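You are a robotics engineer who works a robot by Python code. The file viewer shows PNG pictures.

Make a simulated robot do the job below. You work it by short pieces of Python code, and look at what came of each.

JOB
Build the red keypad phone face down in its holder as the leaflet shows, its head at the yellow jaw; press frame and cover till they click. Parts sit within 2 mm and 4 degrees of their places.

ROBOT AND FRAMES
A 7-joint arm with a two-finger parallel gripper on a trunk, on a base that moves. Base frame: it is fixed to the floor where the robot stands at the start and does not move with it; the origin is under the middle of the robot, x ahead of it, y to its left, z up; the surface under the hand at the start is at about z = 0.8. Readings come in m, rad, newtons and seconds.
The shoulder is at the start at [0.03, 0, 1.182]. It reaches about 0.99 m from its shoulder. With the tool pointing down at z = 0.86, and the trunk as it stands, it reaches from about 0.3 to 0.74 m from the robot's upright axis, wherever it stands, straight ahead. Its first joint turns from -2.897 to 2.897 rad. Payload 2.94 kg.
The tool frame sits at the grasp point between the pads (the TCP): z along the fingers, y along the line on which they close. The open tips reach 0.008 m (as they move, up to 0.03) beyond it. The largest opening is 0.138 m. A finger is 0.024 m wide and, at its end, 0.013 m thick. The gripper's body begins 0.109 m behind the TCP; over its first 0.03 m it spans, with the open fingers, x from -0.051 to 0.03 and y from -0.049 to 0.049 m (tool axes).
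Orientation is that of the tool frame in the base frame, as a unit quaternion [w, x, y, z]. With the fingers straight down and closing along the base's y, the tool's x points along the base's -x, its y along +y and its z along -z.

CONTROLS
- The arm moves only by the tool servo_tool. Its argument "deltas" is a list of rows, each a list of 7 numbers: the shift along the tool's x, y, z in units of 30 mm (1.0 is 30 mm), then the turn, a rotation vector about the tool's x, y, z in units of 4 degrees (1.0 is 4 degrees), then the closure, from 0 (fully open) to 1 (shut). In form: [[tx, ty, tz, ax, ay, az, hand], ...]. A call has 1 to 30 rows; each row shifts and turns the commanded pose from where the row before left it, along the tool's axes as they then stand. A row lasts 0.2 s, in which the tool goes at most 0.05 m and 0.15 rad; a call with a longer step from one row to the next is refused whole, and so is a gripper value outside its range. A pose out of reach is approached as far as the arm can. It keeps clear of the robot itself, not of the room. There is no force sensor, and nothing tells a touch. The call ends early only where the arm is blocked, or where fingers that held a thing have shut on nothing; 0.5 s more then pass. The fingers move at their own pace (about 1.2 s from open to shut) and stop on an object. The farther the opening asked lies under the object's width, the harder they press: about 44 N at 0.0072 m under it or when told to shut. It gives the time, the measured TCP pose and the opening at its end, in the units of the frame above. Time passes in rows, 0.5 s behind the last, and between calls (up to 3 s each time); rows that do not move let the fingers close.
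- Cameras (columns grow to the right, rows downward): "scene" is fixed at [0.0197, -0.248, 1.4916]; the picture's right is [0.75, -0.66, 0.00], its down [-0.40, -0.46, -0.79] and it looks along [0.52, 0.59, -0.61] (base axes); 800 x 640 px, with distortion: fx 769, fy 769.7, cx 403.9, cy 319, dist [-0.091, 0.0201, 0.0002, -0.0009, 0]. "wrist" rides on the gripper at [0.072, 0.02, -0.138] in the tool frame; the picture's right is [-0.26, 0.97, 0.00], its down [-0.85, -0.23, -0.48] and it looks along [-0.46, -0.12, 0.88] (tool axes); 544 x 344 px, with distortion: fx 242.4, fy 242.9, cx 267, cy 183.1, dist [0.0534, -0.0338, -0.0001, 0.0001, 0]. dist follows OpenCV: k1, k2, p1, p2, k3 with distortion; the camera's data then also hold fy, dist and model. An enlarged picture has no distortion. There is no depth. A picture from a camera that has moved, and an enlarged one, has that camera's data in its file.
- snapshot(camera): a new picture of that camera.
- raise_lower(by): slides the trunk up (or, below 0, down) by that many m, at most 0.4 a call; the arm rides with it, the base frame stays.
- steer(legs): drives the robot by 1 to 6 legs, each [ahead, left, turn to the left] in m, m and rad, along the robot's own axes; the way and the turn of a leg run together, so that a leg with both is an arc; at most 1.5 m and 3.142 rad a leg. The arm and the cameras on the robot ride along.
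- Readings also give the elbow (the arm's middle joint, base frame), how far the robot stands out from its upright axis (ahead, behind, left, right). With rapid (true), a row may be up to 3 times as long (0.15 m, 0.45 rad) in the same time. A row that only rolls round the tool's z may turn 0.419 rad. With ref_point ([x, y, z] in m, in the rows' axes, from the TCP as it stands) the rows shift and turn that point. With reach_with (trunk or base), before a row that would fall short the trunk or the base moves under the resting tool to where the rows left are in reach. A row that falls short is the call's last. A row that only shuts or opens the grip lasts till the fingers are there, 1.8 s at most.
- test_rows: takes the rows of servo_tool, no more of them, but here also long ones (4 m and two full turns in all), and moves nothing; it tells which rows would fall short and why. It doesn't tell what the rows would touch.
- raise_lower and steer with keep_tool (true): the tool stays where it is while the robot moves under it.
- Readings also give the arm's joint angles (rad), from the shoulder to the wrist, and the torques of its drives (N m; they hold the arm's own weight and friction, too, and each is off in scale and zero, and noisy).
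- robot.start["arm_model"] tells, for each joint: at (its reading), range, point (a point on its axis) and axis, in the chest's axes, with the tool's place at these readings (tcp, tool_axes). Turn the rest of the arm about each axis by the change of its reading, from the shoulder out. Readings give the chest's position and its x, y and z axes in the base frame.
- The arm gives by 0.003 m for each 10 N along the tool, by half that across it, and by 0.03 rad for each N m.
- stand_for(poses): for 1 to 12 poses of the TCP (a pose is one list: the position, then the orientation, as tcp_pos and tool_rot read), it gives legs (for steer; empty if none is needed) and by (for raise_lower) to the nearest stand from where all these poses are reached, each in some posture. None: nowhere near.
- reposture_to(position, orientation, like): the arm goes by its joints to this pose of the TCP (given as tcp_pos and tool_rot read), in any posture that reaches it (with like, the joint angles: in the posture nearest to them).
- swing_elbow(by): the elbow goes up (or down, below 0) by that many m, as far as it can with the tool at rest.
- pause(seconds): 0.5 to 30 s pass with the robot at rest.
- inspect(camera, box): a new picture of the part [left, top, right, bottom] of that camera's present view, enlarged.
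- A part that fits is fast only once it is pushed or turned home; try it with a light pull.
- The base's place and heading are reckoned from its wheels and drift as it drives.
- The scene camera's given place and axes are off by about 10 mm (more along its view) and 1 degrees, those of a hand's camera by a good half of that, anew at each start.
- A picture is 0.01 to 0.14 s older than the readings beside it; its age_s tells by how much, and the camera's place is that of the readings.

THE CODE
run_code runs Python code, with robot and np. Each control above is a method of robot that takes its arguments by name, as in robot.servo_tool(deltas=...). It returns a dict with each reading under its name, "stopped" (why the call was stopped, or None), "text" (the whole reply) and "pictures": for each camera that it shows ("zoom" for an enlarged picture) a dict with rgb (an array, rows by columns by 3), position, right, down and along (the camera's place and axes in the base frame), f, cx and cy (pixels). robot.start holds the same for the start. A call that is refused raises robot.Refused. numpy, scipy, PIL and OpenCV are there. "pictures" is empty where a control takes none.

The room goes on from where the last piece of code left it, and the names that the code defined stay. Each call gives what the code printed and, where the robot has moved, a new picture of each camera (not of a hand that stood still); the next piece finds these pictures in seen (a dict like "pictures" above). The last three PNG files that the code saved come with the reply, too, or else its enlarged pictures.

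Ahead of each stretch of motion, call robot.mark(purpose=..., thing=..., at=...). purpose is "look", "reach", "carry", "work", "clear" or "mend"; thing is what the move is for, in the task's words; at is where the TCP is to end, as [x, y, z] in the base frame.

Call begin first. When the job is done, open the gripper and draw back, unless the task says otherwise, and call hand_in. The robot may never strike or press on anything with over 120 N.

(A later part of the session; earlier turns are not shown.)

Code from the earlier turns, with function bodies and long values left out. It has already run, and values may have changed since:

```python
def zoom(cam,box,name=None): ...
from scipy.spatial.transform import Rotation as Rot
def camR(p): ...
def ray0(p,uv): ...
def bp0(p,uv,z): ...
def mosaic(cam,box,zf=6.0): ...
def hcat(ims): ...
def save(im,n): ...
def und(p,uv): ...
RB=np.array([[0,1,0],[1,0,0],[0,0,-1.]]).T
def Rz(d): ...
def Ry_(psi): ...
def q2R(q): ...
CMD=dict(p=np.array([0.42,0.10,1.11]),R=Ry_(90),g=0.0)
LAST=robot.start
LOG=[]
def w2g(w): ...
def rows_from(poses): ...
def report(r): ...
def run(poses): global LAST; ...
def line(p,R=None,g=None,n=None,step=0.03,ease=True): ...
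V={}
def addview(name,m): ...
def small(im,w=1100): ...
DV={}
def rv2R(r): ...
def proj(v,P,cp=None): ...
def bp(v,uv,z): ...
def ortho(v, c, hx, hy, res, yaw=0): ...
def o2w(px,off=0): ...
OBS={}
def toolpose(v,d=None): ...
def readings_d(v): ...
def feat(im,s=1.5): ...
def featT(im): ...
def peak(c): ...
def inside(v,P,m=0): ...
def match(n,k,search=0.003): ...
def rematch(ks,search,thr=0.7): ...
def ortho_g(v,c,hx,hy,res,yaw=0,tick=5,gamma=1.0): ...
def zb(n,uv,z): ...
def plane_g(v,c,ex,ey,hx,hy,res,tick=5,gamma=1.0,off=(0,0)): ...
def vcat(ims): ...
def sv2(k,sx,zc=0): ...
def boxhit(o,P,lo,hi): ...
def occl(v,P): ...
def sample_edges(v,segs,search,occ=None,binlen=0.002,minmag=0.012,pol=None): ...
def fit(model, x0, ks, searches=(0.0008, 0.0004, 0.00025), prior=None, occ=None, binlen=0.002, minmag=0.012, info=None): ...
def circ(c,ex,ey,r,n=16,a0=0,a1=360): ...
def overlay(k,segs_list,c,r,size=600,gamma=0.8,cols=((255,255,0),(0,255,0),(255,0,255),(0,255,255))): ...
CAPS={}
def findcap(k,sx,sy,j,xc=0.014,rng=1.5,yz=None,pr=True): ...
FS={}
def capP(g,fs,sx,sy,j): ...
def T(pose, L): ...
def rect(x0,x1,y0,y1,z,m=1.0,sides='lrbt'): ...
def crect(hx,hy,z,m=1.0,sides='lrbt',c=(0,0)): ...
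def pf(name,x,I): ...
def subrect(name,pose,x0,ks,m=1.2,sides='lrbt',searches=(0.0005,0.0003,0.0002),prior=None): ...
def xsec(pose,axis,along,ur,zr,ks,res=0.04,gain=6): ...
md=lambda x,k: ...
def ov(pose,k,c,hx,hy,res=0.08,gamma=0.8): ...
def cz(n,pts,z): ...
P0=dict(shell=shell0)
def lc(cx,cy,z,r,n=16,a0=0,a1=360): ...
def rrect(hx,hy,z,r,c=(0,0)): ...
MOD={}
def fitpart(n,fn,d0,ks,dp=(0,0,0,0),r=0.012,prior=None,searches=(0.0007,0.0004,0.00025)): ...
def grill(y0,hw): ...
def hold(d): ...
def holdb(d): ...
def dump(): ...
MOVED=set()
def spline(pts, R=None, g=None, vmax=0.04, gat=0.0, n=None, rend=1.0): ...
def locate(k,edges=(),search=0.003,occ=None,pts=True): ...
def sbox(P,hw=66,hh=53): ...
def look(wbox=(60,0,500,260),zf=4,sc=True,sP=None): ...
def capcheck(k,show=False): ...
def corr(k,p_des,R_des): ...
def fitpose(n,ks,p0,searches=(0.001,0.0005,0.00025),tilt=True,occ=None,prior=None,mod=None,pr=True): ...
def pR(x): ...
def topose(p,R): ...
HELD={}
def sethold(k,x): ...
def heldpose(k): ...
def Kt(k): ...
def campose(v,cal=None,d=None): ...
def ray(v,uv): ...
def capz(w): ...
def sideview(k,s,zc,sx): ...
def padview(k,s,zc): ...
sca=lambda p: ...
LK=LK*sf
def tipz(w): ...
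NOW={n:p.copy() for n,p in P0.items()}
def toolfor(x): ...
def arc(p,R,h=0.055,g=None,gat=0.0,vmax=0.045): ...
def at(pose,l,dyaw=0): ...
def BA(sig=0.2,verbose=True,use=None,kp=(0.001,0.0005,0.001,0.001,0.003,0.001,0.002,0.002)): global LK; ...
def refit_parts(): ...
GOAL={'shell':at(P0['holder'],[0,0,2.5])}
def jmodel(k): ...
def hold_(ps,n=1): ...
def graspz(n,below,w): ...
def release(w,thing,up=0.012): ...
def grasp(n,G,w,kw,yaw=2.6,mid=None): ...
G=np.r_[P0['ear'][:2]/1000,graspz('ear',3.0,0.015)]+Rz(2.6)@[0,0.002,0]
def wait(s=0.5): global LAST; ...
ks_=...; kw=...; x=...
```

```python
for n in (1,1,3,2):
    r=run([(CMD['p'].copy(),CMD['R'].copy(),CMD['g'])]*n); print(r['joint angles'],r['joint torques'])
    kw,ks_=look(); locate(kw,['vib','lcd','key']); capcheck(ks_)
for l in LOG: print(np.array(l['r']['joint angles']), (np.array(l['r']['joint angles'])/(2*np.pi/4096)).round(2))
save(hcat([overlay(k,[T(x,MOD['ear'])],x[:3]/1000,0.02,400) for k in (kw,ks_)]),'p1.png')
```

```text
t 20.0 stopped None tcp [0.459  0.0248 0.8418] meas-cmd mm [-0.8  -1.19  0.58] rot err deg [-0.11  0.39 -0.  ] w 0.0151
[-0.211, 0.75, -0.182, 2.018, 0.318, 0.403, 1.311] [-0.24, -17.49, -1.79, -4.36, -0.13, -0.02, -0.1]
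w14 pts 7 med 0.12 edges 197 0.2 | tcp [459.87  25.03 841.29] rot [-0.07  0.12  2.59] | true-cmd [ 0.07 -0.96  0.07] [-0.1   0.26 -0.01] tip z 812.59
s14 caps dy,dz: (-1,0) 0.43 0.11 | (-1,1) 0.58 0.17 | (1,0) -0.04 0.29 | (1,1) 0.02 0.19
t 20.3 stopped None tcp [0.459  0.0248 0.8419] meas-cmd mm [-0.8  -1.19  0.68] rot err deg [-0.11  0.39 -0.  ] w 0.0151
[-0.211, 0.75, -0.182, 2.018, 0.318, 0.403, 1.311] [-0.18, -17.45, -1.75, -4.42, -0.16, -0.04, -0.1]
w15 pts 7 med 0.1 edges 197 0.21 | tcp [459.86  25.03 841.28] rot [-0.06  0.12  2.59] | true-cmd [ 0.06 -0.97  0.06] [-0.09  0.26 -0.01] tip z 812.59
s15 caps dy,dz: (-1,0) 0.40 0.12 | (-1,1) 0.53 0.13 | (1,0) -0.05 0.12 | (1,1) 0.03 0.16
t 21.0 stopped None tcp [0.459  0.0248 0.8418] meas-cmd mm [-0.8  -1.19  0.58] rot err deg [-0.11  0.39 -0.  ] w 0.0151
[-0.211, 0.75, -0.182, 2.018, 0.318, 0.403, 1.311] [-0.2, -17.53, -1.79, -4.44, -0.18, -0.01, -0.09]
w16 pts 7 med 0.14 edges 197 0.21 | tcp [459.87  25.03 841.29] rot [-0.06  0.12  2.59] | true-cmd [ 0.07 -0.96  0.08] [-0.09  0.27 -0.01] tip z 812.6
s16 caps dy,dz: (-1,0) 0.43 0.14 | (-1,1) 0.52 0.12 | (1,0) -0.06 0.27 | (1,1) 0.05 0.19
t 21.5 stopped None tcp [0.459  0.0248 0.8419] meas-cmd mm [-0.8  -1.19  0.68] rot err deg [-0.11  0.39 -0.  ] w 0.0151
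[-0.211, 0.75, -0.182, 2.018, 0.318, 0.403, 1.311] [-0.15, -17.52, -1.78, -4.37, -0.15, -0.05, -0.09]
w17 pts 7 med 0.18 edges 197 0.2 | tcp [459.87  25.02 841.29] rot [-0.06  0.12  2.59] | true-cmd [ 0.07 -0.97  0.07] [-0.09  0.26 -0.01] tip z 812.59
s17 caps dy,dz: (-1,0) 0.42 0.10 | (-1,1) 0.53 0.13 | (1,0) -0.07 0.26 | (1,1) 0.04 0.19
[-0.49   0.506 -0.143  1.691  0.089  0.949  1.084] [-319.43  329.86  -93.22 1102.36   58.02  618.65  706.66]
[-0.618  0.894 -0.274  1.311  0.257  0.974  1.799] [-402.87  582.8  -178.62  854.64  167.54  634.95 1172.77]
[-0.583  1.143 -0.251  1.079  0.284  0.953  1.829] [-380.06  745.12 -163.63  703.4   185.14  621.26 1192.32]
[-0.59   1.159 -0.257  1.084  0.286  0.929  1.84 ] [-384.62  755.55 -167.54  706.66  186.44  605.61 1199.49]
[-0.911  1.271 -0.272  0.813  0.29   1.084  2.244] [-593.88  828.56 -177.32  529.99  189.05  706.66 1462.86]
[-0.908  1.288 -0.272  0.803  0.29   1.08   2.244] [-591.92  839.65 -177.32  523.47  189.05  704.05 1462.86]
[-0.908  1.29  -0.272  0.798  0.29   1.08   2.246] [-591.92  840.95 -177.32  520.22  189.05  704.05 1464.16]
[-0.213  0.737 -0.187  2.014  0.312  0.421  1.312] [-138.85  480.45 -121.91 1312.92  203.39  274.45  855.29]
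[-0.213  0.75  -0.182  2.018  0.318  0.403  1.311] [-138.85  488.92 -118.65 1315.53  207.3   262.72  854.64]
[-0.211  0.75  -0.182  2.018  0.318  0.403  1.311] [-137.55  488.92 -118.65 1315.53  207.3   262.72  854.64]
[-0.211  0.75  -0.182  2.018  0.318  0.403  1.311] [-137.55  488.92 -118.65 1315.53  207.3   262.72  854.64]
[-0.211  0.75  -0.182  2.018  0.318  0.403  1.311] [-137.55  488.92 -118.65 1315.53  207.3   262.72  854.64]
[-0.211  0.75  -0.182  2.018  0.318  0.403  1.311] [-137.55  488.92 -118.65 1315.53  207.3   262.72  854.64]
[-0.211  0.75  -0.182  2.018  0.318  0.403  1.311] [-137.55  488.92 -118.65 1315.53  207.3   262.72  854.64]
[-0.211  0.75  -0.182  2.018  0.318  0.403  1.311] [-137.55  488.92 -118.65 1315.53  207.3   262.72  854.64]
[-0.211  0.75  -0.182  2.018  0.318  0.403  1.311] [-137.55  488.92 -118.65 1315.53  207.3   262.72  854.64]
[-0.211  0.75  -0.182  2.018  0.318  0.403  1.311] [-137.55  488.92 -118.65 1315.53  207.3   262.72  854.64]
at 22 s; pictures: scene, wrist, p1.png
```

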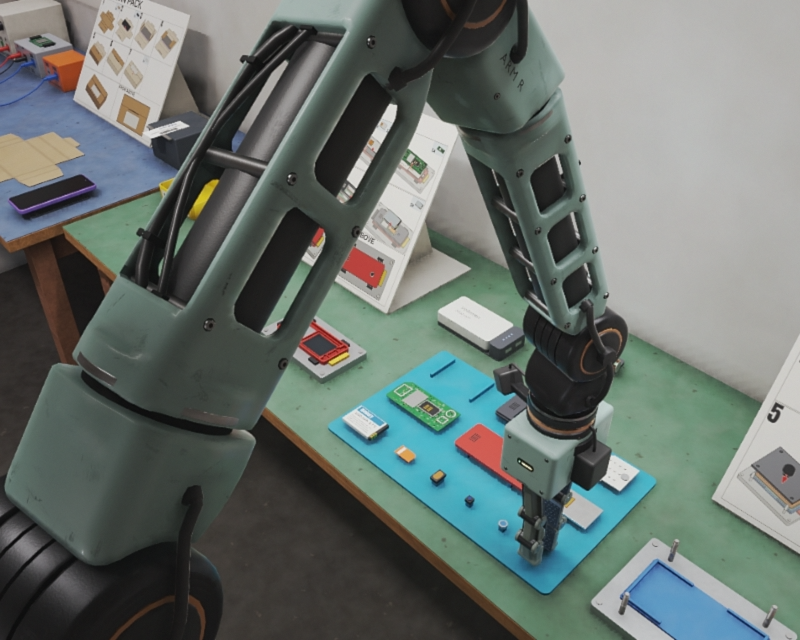

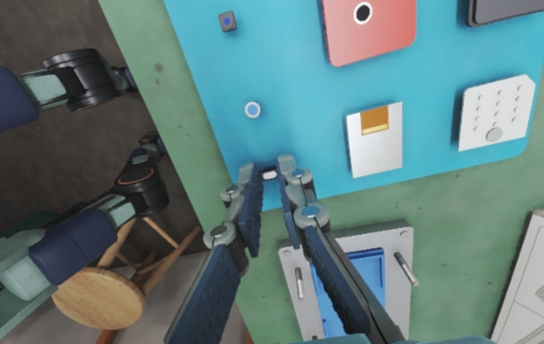

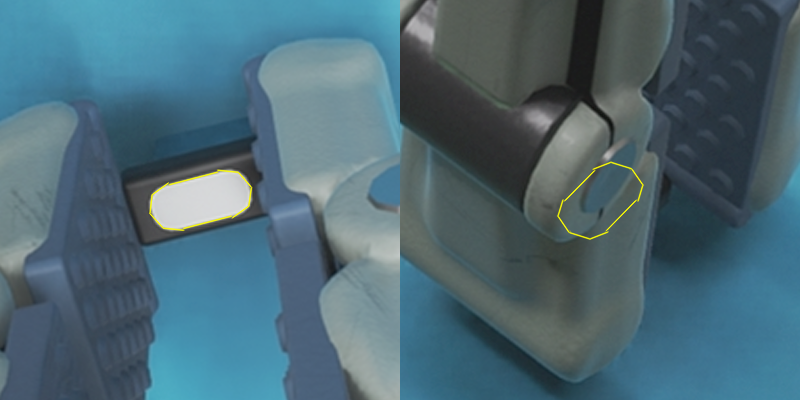

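```python
for k in list(V):
    if V[k]['stop'] in (11,12,13,14,15,16):
        for key in [c for c in CAPS if c[0]==k]: CAPS.pop(key)
        for key in [c for c in OBS if c[0]==k]: OBS.pop(key)
        V.pop(k)
for key in [c for c in CAPS if c[0] in ('sg2','s6','s9')]: CAPS.pop(key)
E=BA(); refit_parts()
NOW['shell']=fitpose('shell',['w7','s7'],NOW['shell'])[:4]
def rrect(hx,hy,z,r,c=(0,0),n=4):
    s=crect(hx,hy,z,min(r,hy-0.15),c=c)
    for sx,sy,a in [(1,1,0),(-1,1,90),(-1,-1,180),(1,-1,270)]: s+=lc(c[0]+sx*(hx-r),c[1]+sy*(hy-r),z,r,n,a,a+90)
    return s
ims=[]
fitpart('ear',lambda d:rrect(d[0],d[1],0,d[2]),[5.05,2.55,2.4],['s0','w0','w2','w8'],searches=(0.0003,0.0002))
x=fitpose('ear',[kw],heldpose(kw),prior=[3,3,.03,3,.001,.001]); x[2]=P0['ear'][2]; x=fitpose('ear',[kw],x[:4],prior=[3,3,.001,3,.001,.001]); sethold(kw,x)
save(hcat([ov(P0['ear'],'w8',(0,0,0),11,9,0.035),ov(np.r_[x[:3],2.6],kw,(0,0,0),11,9,0.035)]),'p1.png')
```

```text
Traceback (most recent call last):
  File "code42", line 8, in <module>
    E=BA(); refit_parts()
  File "code34", line 35, in BA
    dd,ce=f(s.x,True); sd=np.sqrt(np.diag(np.linalg.inv(s.jac.T@s.jac)))
                                          ~~~~~~~~~~~~~^^^^^^^^^^^^^^^
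numpy.linalg.LinAlgError: Singular matrix
at 22 s; pictures: none, as the robot has not moved
```

```python
def BA2():
    good={V[c[0]]['stop'] for c in CAPS if V[c[0]]['cam']=='wrist'}
    for s in list(FS):
        if s not in good: FS.pop(s)
    return BA(use=[k for k in V if V[k]['stop'] in good])
capcheck('w17')
E=BA2(); refit_parts(); print(LK)
NOW['shell']=fitpose('shell',['w7','s7'],NOW['shell'])[:4]
def rrect(hx,hy,z,r,c=(0,0),n=4):
    s=crect(hx,hy,z,min(r,hy-0.15),c=c)
    for sx,sy,a in [(1,1,0),(-1,1,90),(-1,-1,180),(1,-1,270)]: s+=lc(c[0]+sx*(hx-r),c[1]+sy*(hy-r),z,r,n,a,a+90)
    return s
ims=[]
fitpart('ear',lambda d:rrect(d[0],d[1],0,d[2]),[5.05,2.55,2.4],['s0','w0','w2','w8'],searches=(0.0003,0.0002))
x=fitpose('ear',[kw],heldpose(kw),prior=[3,3,.03,3,.001,.001]); x[2]=P0['ear'][2]; x=fitpose('ear',[kw],x[:4],prior=[3,3,.001,3,.001,.001]); sethold(kw,x)
save(hcat([ov(P0['ear'],'w8',(0,0,0),11,9,0.035),ov(np.r_[x[:3],2.6],kw,(0,0,0),11,9,0.035)]),'p1.png')
```

```text
w17 caps dy,dz: (-1,0) 0.23 -0.02 | (-1,1) 0.22 -0.04 | (1,0) -0.26 -0.08 | (1,1) -0.29 -0.01
scene [-10.0253 -12.5367  13.5552] [ 0.9176 -0.7054 -0.7217] he [ 7.2832 -0.0184 -1.9865] [ 0.1516  0.2229 -0.4009] cost 105.60868207578496 g [13.4821  1.0085 39.9828] cap rms 0.14250347163103752 0.488512165000202 
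K [ 0.0256 -0.1509  0.6943 -0.3536  0.3887 -0.1359 -0.1888  0.359 ] sd [0.5483 0.3988 0.5042 0.7281 0.5039 0.1995 0.2118 0.5483]
s0 53 med px 0.08 max 0.4
w0 44 med px 0.12 max 0.3 [ 0.45  0.05 -0.12] [0.   0.   0.02] [ 82.7679 -29.1748] 0.1381
w1 31 med px 0.1 max 0.4 [ 0.34 -0.22 -1.79] [ 0.2   0.01 -0.2 ] [ 63.7654 -14.7132] 0.0999
w2 28 med px 0.08 max 0.2 [-0.06 -0.13  0.18] [-0.11  0.14 -0.09] [44.8476 -8.4758] 0.062
w3 10 med px 0.21 max 1.0 [-0.09  0.46  0.01] [0.05 0.17 0.27] [43.3343 -8.2698] 0.0587
w4 11 med px 0.11 max 0.2 [-0.77  0.26  0.2 ] [-0.16 -0.1   0.12] [37.9065 -7.6831] 0.0487
w5 13 med px 0.11 max 0.2 [-0.73  0.55 -0.02] [0.13 0.12 0.04] [37.9033 -7.6557] 0.0487
w7 13 med px 0.08 max 0.2 [ 0.1   0.73 -0.16] [0.11 0.24 0.07] [42.3951 -8.1131] 0.0569
w8 8 med px 0.09 max 0.2 [ 0.77  0.22 -0.48] [0.01 0.13 0.01] [26.32   -7.9964] 0.0255
w9 8 med px 0.08 max 0.2 [-0.23 -0.59  0.11] [-0.08  0.28 -0.01] [21.0481 -8.8482] 0.0151
w17 7 med px 0.11 max 0.2 [-0.16 -0.9   0.1 ] [-0.07  0.3  -0.01] [21.0419 -8.8449] 0.0151
shell [605.02 282.84 818.     2.58]; lcd [538.28  32.81 813.66   2.61]; key [616.08  36.32 813.96   2.61]; ear [460.68  24.31 815.03   2.66]; vib [458.39  74.19 815.04   2.3 ]; cam [456.14 124.12 815.38   2.33]; spk [453.9  173.97 816.08   2.62]; sim [451.44 228.91 811.77   2.52]; batt [447.86 301.76 816.52   2.6 ]; board [527.16 279.32 812.14   2.59]; frame [611.06 149.09 818.07   2.55]; cover [533.2  145.37 815.65   2.61]; holder [500.53 486.65 816.44   1.04]; 
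[ 33.9238 -73.564   65.9959]
shell [500.94 486.96 818.95   1.04  -0.01   0.04] sd [0.   0.01 0.01 0.01 0.01 0.02] {'w7': 447, 's7': 324} med 0.11 inl 1.0
ear [460.65  24.29 815.06   2.64   5.05   2.55   2.2 ] sd [0.01 0.01 0.02 0.27 0.02 0.01 0.06] {'s0': 26, 'w0': 26, 'w2': 26, 'w8': 26} med 0.1 inl 0.96
ear [459.54  24.27 815.05   3.9    0.03   0.04] sd [0.03 0.02 0.03 0.45 0.   0.  ] {'w17': 20} med 0.06 inl 1.0
ear [459.54  24.28 815.06   3.92  -0.     0.  ] sd [0.03 0.02 0.   0.45 0.   0.  ] {'w17': 20} med 0.06 inl 1.0
in hand: offset (x,y,z like base) mm [ -0.06  -0.79 -26.25] top above tips 2.46 rot [ 0.03 -0.16  1.34]
at 22 s; pictures: p1.png
```

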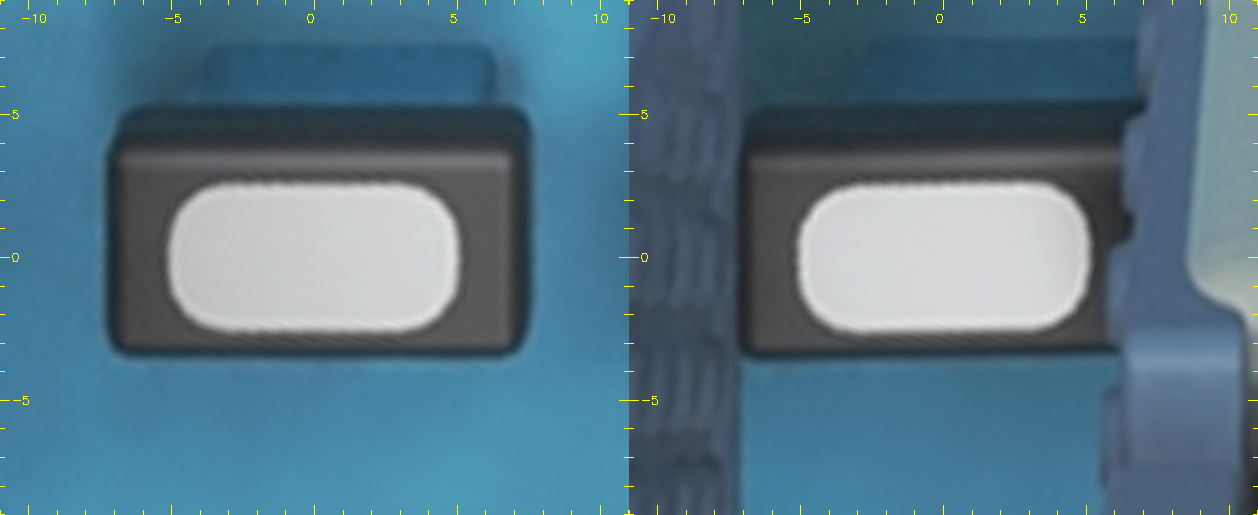

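```python
dump()
def heldocc(x,h):
    q,Q=pR(x); lo=np.array([-h[0]-.5,-h[1]-.5,-h[2]-.3])/1000; hi=np.array([h[0]+.5,h[1]+.5,(h[3] if len(h)>3 else 0)+.3])/1000
    return lambda o,M: boxhit((o-q)@Q,(M-q)@Q,lo,hi)
SIZE=dict(ear=(7.5,4,4),lcd=(18,24.5,2.7),key=(22,21.6,3,1.4),board=(22,48.5,1.1,1.7),vib=(5,5,4),cam=(4.2,4.2,4.4,1.3),spk=(9,6,5),sim=(7.5,12.5,.8),frame=(24.5,57,7),batt=(17,26.5,5.5),cover=(24.5,57,4.7))
GOAL['ear']=at(NOW['shell'],[0,-48.95,-1.4])
robot.mark(purpose='carry',thing='earpiece',at=[float(t) for t in toolfor(GOAL['ear']+[0,0,4.6,0])[0]])
p,R=toolfor(GOAL['ear']+[0,0,7,0.6])
r=run(hold_(arc(p,R,h=0.05),2)); print(r['joint angles'])
kw,ks_=look(); locate(kw,['holder','shell']); capcheck(ks_)
x=fitpose('ear',[kw,ks_],heldpose(kw),(0.0005,0.0003,0.0002)); print('pred',heldpose(kw).round(2)); print('off goal',(x[:4]-GOAL['ear']).round(2))
EP=rect(-8,8,-53.45,-44.45,-2.4,0)
save(hcat([overlay(k,[T(x,MOD['ear']),T(NOW['shell'],EP)],x[:3]/1000,0.02,700) for k in (kw,ks_)]),'p1.png')
```

```text
t 25.0 stopped None tcp [0.5052 0.4413 0.8512] meas-cmd mm [3.24 2.47 0.4 ] rot err deg [0.28 0.09 0.27] w 0.0151
[-0.878, 1.168, -0.267, 1.035, 0.305, 0.974, 2.157]
w18 pts 15 med 0.16 edges 327 0.14 | tcp [504.21 441.36 851.34] rot [0.3  0.18 0.55] | true-cmd [2.25 2.53 0.54] [0.33 0.02 0.25] tip z 822.63
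s18 caps dy,dz: (-1,0) 0.10 -0.07 | (-1,1) 0.21 -0.12 | (1,0) -0.38 -0.05 | (1,1) -0.34 -0.13
ear [504.12 440.9  825.42   0.89  -0.07   2.24] sd [0.03 0.04 0.07 0.81 0.78 1.2 ] {'w18': 20, 's18': 9} med 0.08 inl 1.0
pred [504.08 440.7  825.09   1.88   0.33   0.01]
off goal [ 2.29  2.88  7.87 -0.15]
at 25 s; pictures: scene, wrist, p1.png
```

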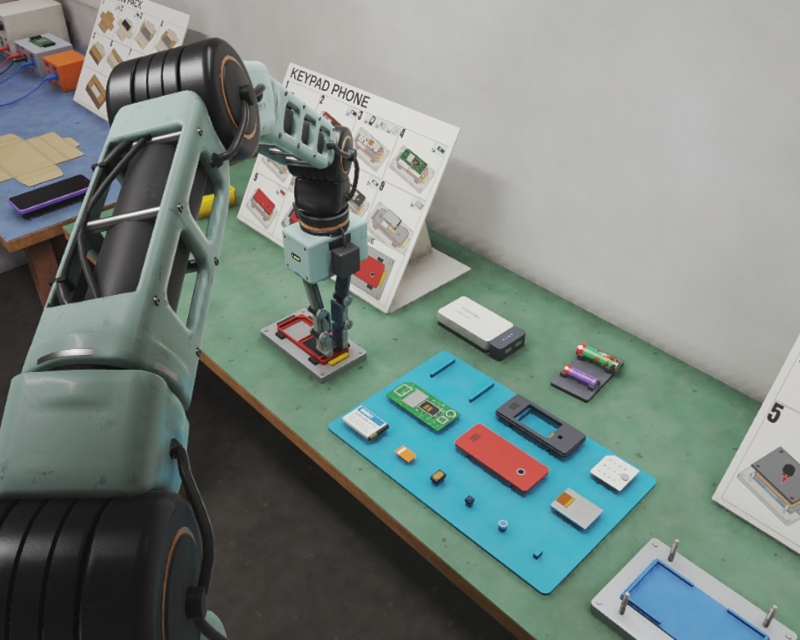

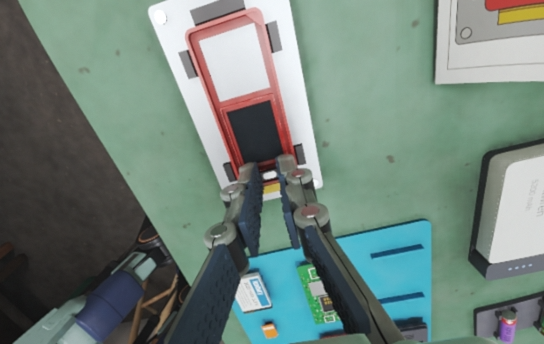

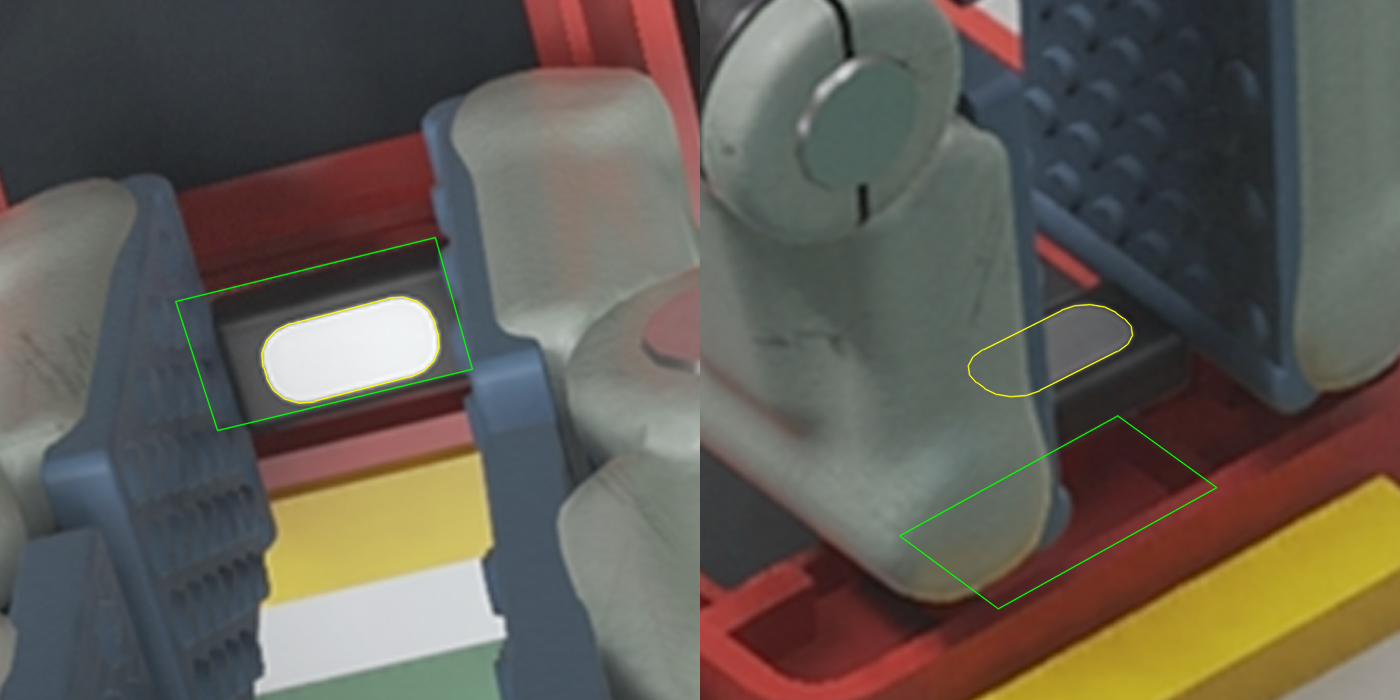

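```python
print(LAST['text'])
r=wait(1.0); print(r['joint angles'])
kw,ks_=look(); locate(kw,['holder','shell']); capcheck(ks_)
x=fitpose('ear',[kw,ks_],heldpose(kw),(0.0005,0.0003,0.0002)); print('pred',heldpose(kw).round(2)); print('off goal',(x[:4]-GOAL['ear']).round(2))
save(hcat([overlay(k,[T(x,MOD['ear']),T(NOW['shell'],EP)],x[:3]/1000,0.014,700,gamma=0.5) for k in (kw,ks_)]),'p1.png')
```

```text
time: 25.0
tcp_pos: [0.5052, 0.4413, 0.8512]
tool_rot: [-0.003, 0.704, 0.711, 0.0]
gripper_width: 0.0151
joint angles: [-0.878, 1.168, -0.267, 1.035, 0.305, 0.974, 2.157]
joint torques: [-0.1, -24.99, -2.5, -7.42, -0.08, -0.13, -0.14]
elbow: [0.2576, 0.2593, 1.2913]
joints allow a turn about the tool's z of: [1.047, -5.76]
trunk travel left (down, up): [-0.402, 0.051]
robot x, y, heading: [0.002, 0.0011, -0.001]
stands out: [0.557, 0.283, 0.538, 0.283]
chest position: [-0.0002, -0.0002, 1.182]
chest axes: [[1.0, 0.0, 0.0001], [0.0, 1.0, 0.0], [-0.0001, 0.0, 1.0]]
t 26.0 stopped None tcp [0.5052 0.4412 0.8513] meas-cmd mm [3.24 2.37 0.5 ] rot err deg [0.28 0.09 0.27] w 0.0151
[-0.878, 1.168, -0.267, 1.037, 0.305, 0.972, 2.155]
w19 pts 15 med 0.12 edges 327 0.12 | tcp [504.21 441.26 851.42] rot [0.3  0.19 0.55] | true-cmd [2.25 2.43 0.61] [0.34 0.03 0.25] tip z 822.7
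s19 caps dy,dz: (-1,0) 0.09 -0.10 | (-1,1) 0.17 -0.15 | (1,0) -0.37 -0.12 | (1,1) -0.33 -0.18
ear [504.12 440.8  825.52   1.06  -0.02   1.92] sd [0.03 0.04 0.07 0.82 0.78 1.21] {'w19': 20, 's19': 9} med 0.08 inl 1.0
pred [504.07 440.6  825.16   1.89   0.34   0.02]
off goal [2.29 2.79 7.96 0.02]
at 26 s; pictures: scene, wrist, p1.png
```

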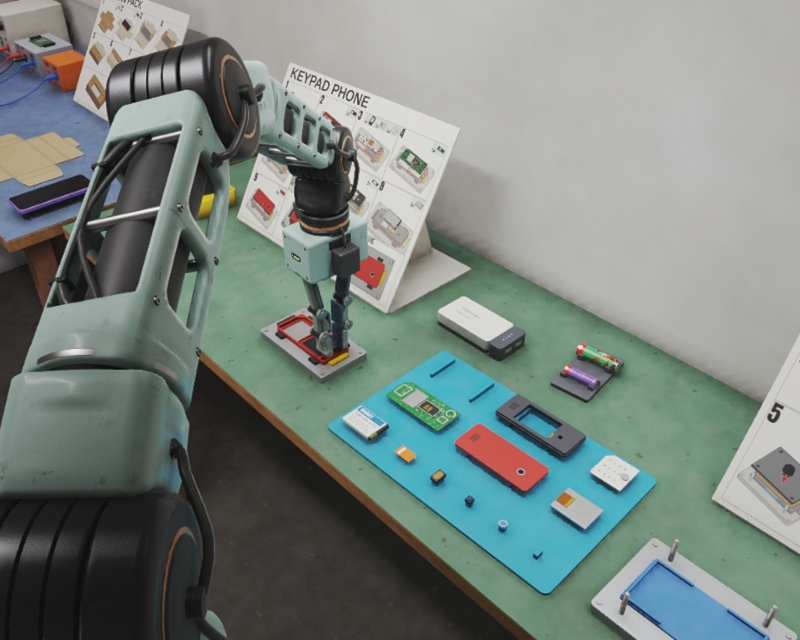

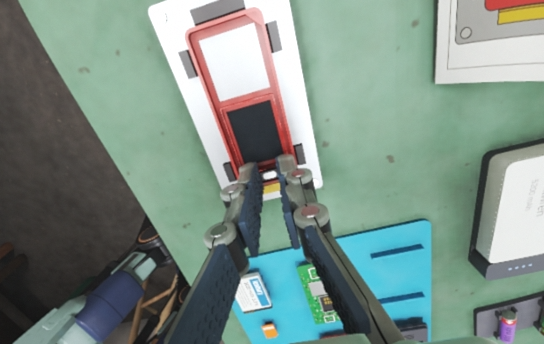

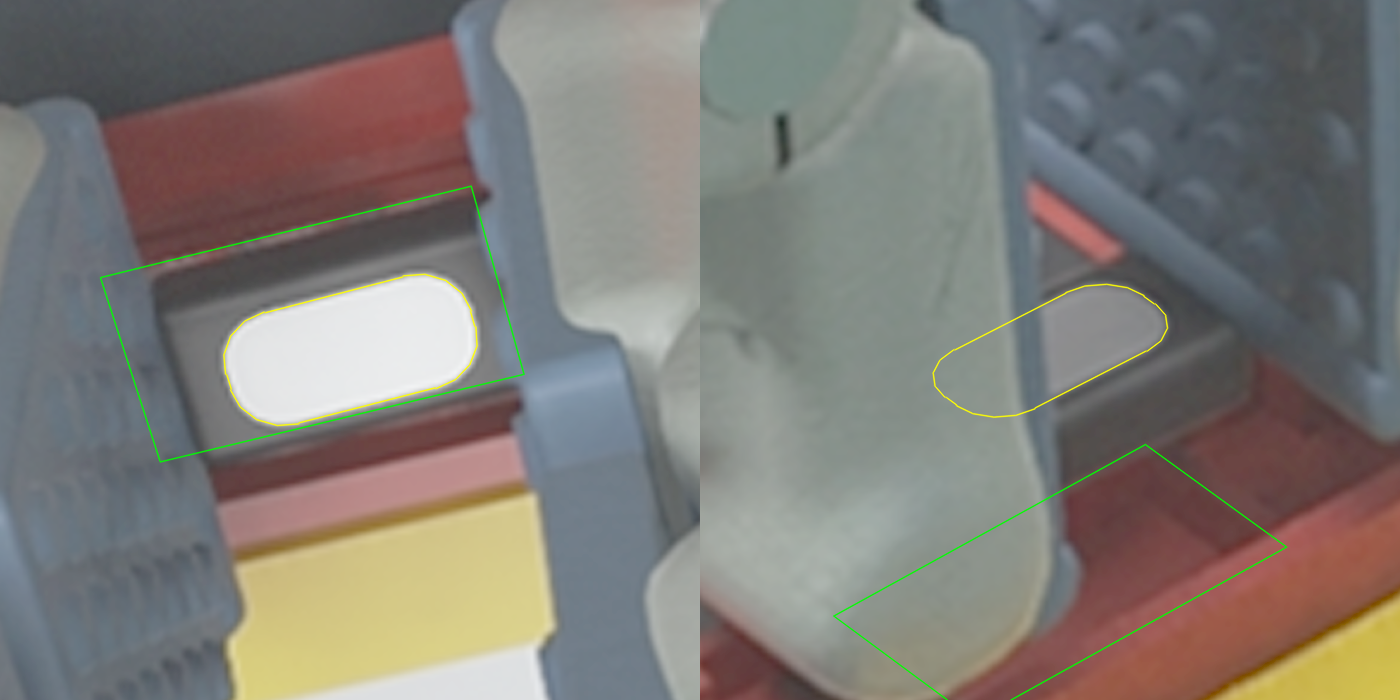

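```python
def sethold_flat(k,x):
    sethold(k,x); yaw=topose(np.zeros(3),RB@HELD['R'])[3]; HELD['R']=RB.T@Rz(yaw)
sethold_flat(kw,x)
def nudge(kw,goal,rot=True,nh=2):
    cur=heldpose(kw)
    if rot: p,R=corr(kw,*toolfor(goal))
    else: p,R=CMD['p']+(goal[:3]-cur[:3])/1000,CMD['R'].copy()
    print('step mm',((p-CMD['p'])*1000).round(2),'deg',np.degrees(Rot.from_matrix(R@CMD['R'].T).as_rotvec()).round(2))
    r=run(hold_([(p,R,CMD['g'])],nh)); print(r['joint angles']); return r
def status(n,edges=('holder','shell'),sc=True):
    global kw,ks_
    kw,ks_=look(sc=sc); 
    st=V[kw]['stop']; prev=max(s for s in DV if s<st)
    if np.linalg.norm(CMD['p']-V['w%d'%prev]['cmd'][0])<0.02: DV[st]=DV[prev].copy()
    locate(kw,list(edges))
    if sc: capcheck(ks_)
    x=heldpose(kw); d=x[:4]-GOAL[n][:4]; print('>>> off goal',d.round(2),'tilt',x[4:].round(2)); return x
def show(n,x,extra=(),r=0.014,gamma=0.6,size=600):
    save(hcat([overlay(k,[T(x,MOD[n])]+list(extra),x[:3]/1000,r,size,gamma=gamma) for k in (kw,ks_)]),'p1.png')
nudge(kw,GOAL['ear']+[0,0,6.0,0])
x=status('ear'); show('ear',x,[T(NOW['shell'],EP)])
```

```text
in hand: offset (x,y,z like base) mm [ -0.01  -0.59 -25.9 ] top above tips 2.82 rot [-0.32  1.74  0.51]
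step mm [-2.37 -2.65 -1.97] deg [-0.3  -0.19 -0.02]
t 26.7 stopped None tcp [0.5006 0.4401 0.8501] meas-cmd mm [1.01 3.93 1.26] rot err deg [-0.15  0.03  0.2 ] w 0.0151
[-0.887, 1.162, -0.274, 1.051, 0.3, 0.969, 2.162]
w20 pts 15 med 0.18 edges 325 0.14 | tcp [500.86 438.49 849.92] rot [-0.4   0.12  0.55] | true-cmd [1.27 2.31 1.08] [-0.06  0.15  0.27] tip z 821.2
s20 caps dy,dz: (-1,0) -0.15 -0.24 | (-1,1) -0.05 -0.31 | (1,0) -0.62 -0.27 | (1,1) -0.59 -0.33
>>> off goal [-1.03 -0.3   6.47  0.02] tilt [-0.4   0.13]
at 27 s; pictures: scene, wrist, p1.png
```

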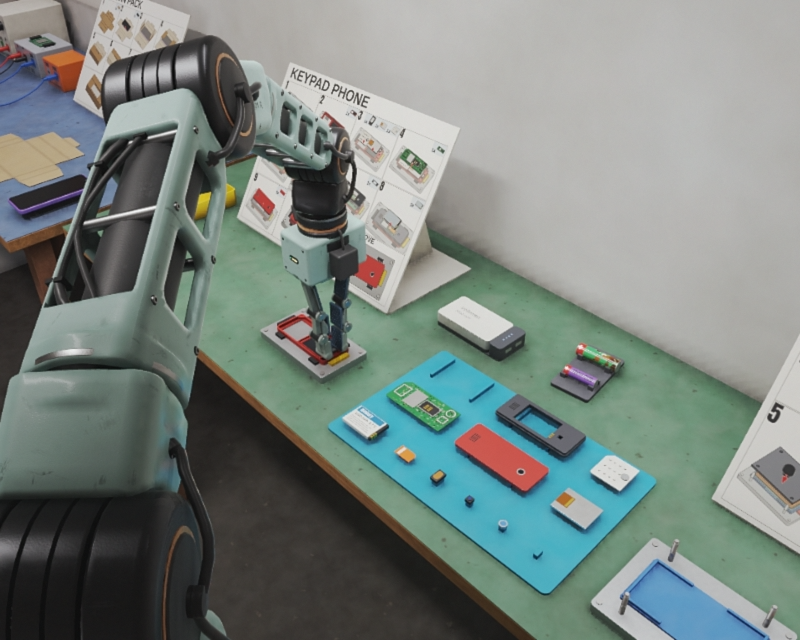

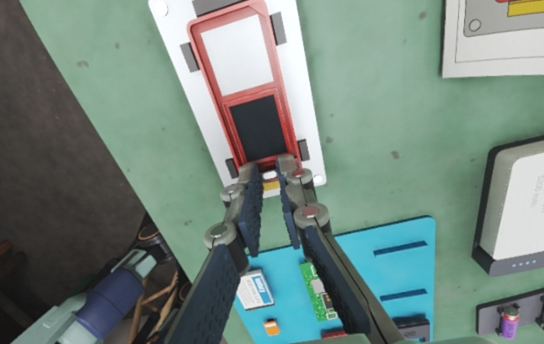

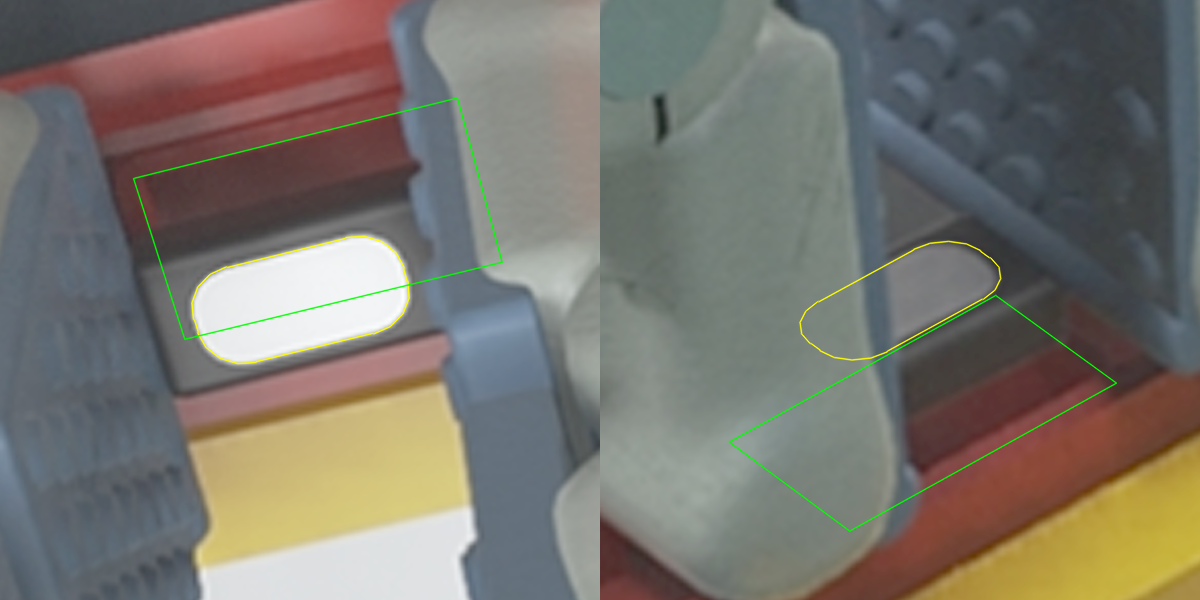

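```python
nudge(kw,GOAL['ear']+[0,0,5.2,0],rot=False); print(LAST['joint torques'])
x=status('ear'); show('ear',x,[T(NOW['shell'],EP)])
```

```text
step mm [ 1.03  0.3  -1.27] deg [0. 0. 0.]
t 27.4 stopped None tcp [0.5017 0.4378 0.8479] meas-cmd mm [1.08 1.33 0.34] rot err deg [-0.15  0.03  0.2 ] w 0.0151
[-0.883, 1.168, -0.272, 1.049, 0.3, 0.969, 2.161]
[-0.36, -24.64, -2.74, -7.37, -0.18, -0.07, -0.09]
w21 pts 15 med 0.17 edges 329 0.12 | tcp [501.72 437.8  848.08] rot [-0.38  0.12  0.55] | true-cmd [1.1  1.33 0.52] [-0.04  0.15  0.26] tip z 819.37
s21 caps dy,dz: (-1,0) 0.09 -0.10 | (-1,1) 0.23 -0.20 | (1,0) -0.27 -0.15 | (1,1) -0.25 -0.17
>>> off goal [-0.17 -0.97  4.64  0.02] tilt [-0.38  0.13]
at 27 s; pictures: scene, wrist, p1.png
```

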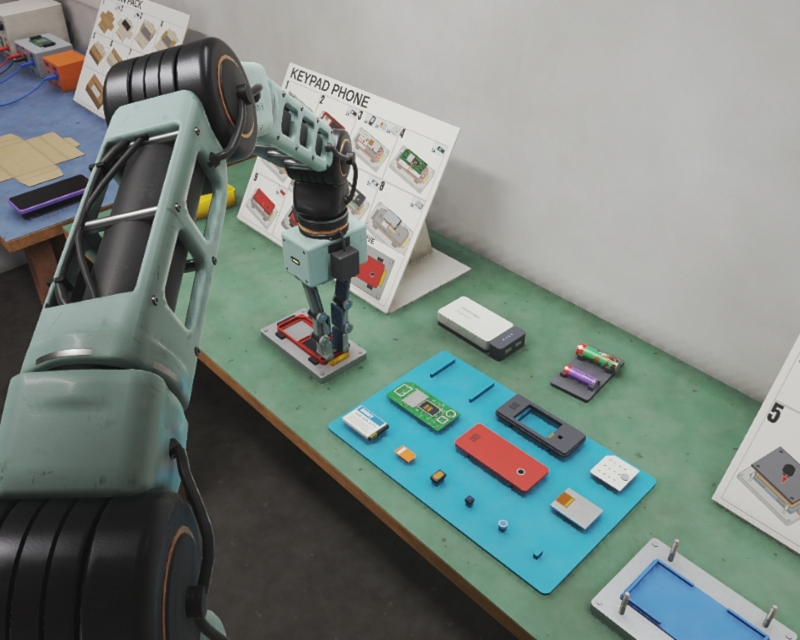

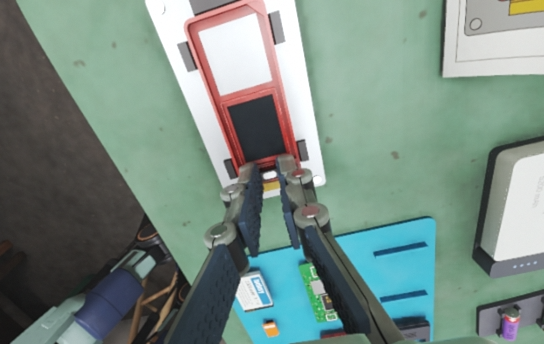

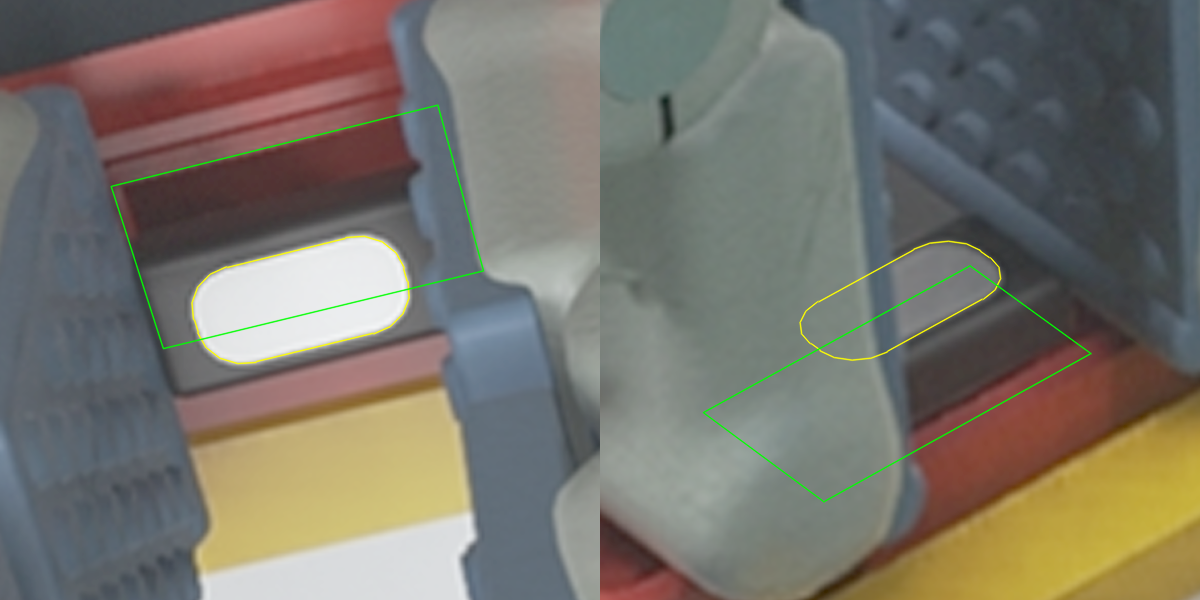

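```python
def creep(kw,goal,n=5,nh=2):
    cur=heldpose(kw); d=(goal[:3]-cur[:3])/1000; p0=CMD['p'].copy(); R=CMD['R'].copy()
    print('step mm',(d*1000).round(2))
    return run(hold_([(p0+d*(i+1)/n,R,CMD['g']) for i in range(n)],nh))
creep(kw,GOAL['ear']+[0,0,5.0,0],5)
x=status('ear'); show('ear',x,[T(NOW['shell'],EP)])
```

```text
step mm [0.17 0.97 0.36]
t 28.9 stopped None tcp [0.5016 0.4378 0.8479] meas-cmd mm [ 0.81  0.36 -0.03] rot err deg [-0.15  0.03  0.2 ] w 0.0151
w22 pts 15 med 0.17 edges 330 0.13 | tcp [501.63 437.81 848.05] rot [-0.39  0.12  0.55] | true-cmd [0.83 0.36 0.13] [-0.06  0.15  0.27] tip z 819.34
s22 caps dy,dz: (-1,0) 0.04 -0.07 | (-1,1) 0.13 -0.15 | (1,0) -0.42 -0.11 | (1,1) -0.39 -0.17
>>> off goal [-0.26 -0.98  4.61  0.02] tilt [-0.39  0.13]
at 29 s; pictures: scene, wrist, p1.png
```

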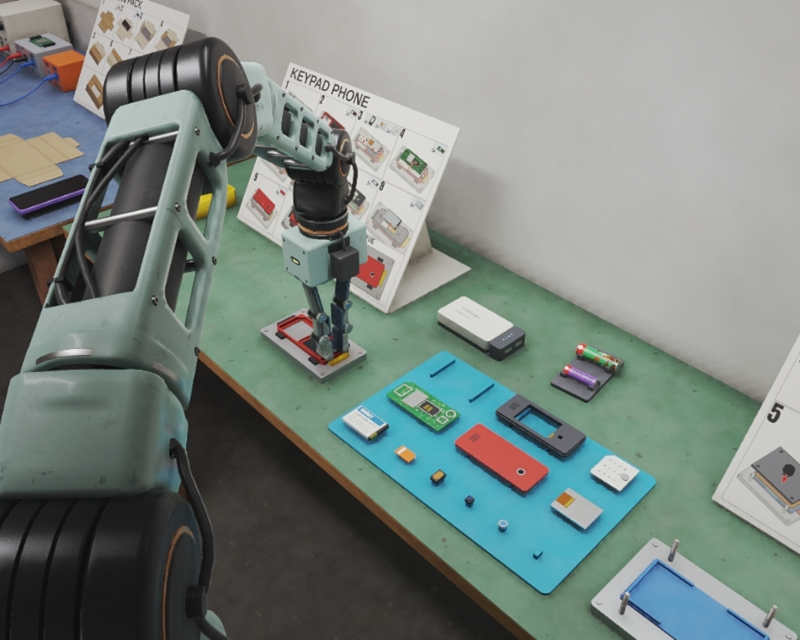

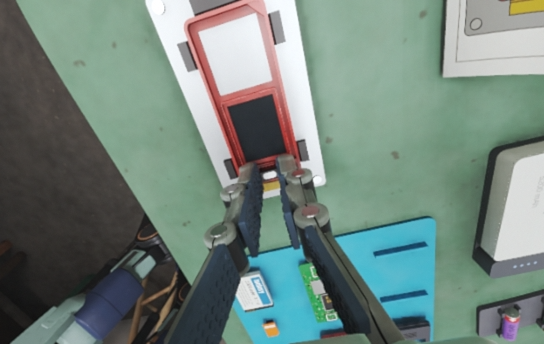

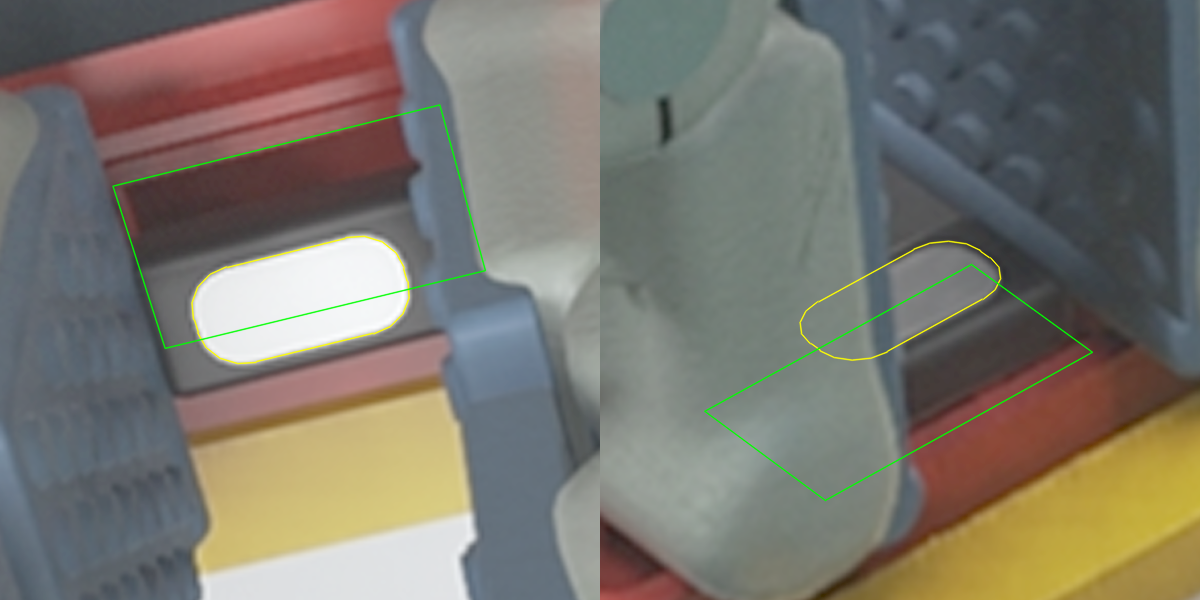

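```python
print(LAST['joint angles'],LAST['joint torques'])
creep(kw,GOAL['ear']+[0,0,5.0,0],1,nh=3); print(LAST['joint angles'],LAST['joint torques'])
x=status('ear'); show('ear',x,[T(NOW['shell'],EP)])
```

```text
[-0.883, 1.168, -0.272, 1.049, 0.3, 0.969, 2.161] [-0.27, -24.41, -2.82, -7.5, -0.16, -0.04, -0.12]
step mm [0.26 0.98 0.39]
t 29.8 stopped None tcp [0.5013 0.4396 0.8481] meas-cmd mm [ 0.24  1.18 -0.22] rot err deg [-0.15  0.03  0.2 ] w 0.0151
[-0.885, 1.169, -0.272, 1.042, 0.3, 0.97, 2.162] [-0.22, -24.54, -2.71, -7.45, -0.15, -0.06, -0.13]
w23 pts 15 med 0.17 edges 327 0.11 | tcp [501.6  439.22 848.06] rot [-0.39  0.12  0.55] | true-cmd [ 0.54  0.8  -0.25] [-0.05  0.15  0.26] tip z 819.35
s23 caps dy,dz: (-1,0) 0.15 -0.02 | (-1,1) 0.23 -0.10 | (1,0) -0.29 -0.01 | (1,1) -0.24 -0.11
>>> off goal [-0.29  0.44  4.62  0.02] tilt [-0.39  0.12]
at 30 s; pictures: scene, wrist, p1.png
```

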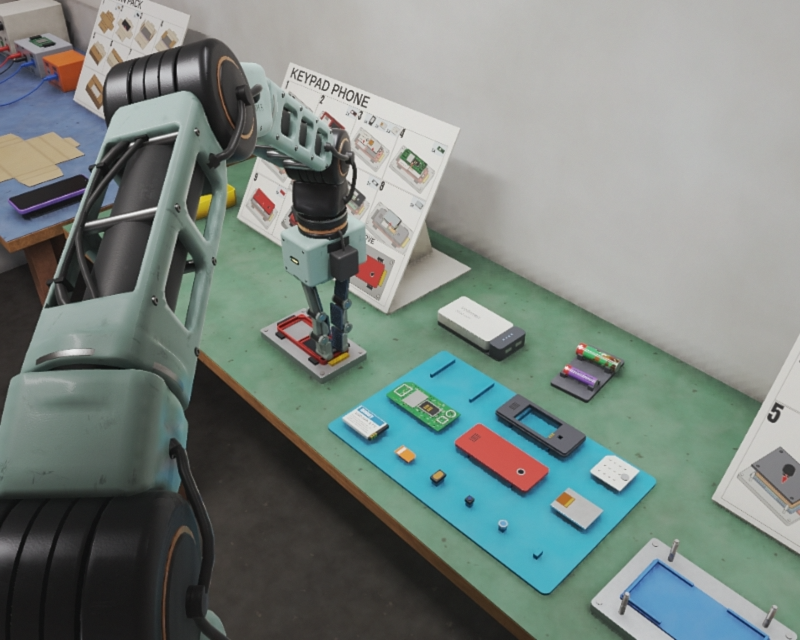

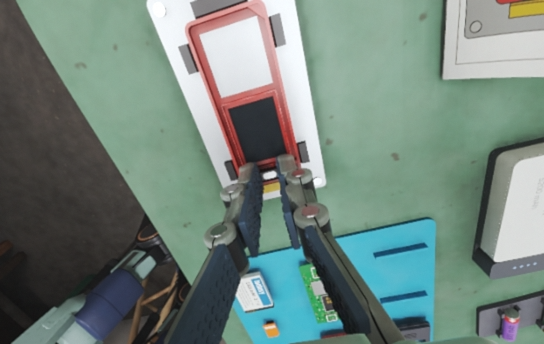

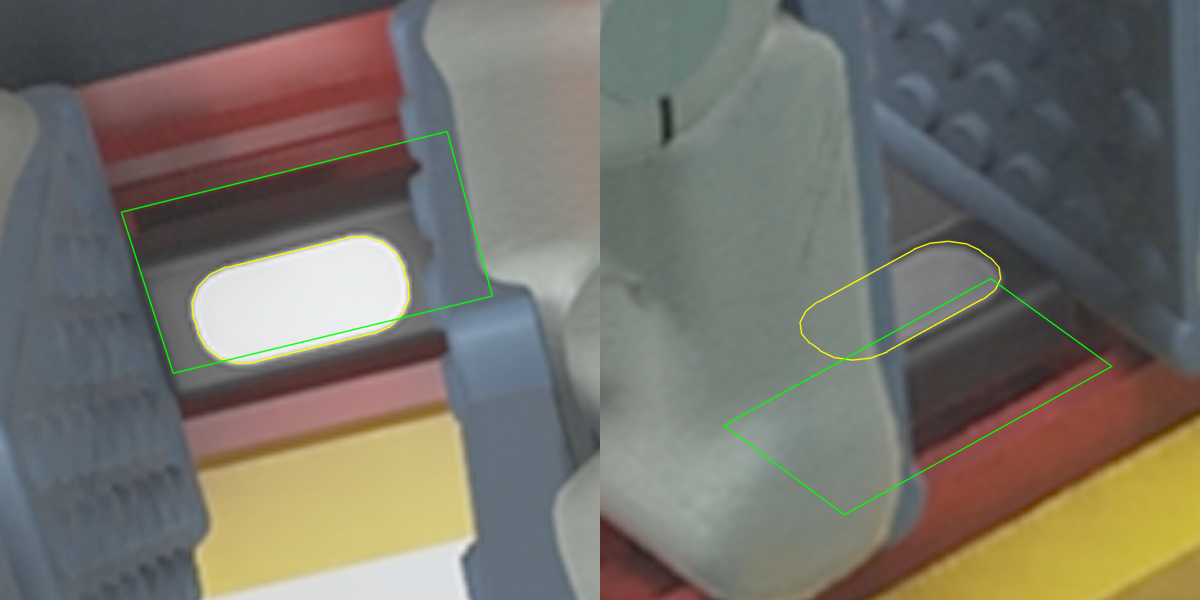

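```python
creep(kw,GOAL['ear']+[0.07,0,5.0,0],1,nh=3); print(LAST['joint angles'],LAST['joint torques'])
x=status('ear'); show('ear',x,[T(NOW['shell'],EP)])
```

```text
step mm [ 0.36 -0.44  0.38]
t 30.7 stopped None tcp [0.5013 0.4396 0.8481] meas-cmd mm [-0.12  1.62 -0.6 ] rot err deg [-0.15  0.03  0.2 ] w 0.0151
[-0.885, 1.169, -0.272, 1.044, 0.3, 0.97, 2.162] [-0.22, -24.52, -2.81, -7.59, -0.14, -0.02, -0.1]
w24 pts 15 med 0.13 edges 327 0.12 | tcp [501.54 439.22 848.07] rot [-0.38  0.12  0.55] | true-cmd [ 0.12  1.25 -0.63] [-0.05  0.15  0.27] tip z 819.36
s24 caps dy,dz: (-1,0) 0.21 -0.16 | (-1,1) 0.22 -0.14 | (1,0) -0.31 -0.12 | (1,1) -0.26 -0.18
>>> off goal [-0.36  0.44  4.63  0.02] tilt [-0.38  0.13]
at 31 s; pictures: scene, wrist, p1.png
```

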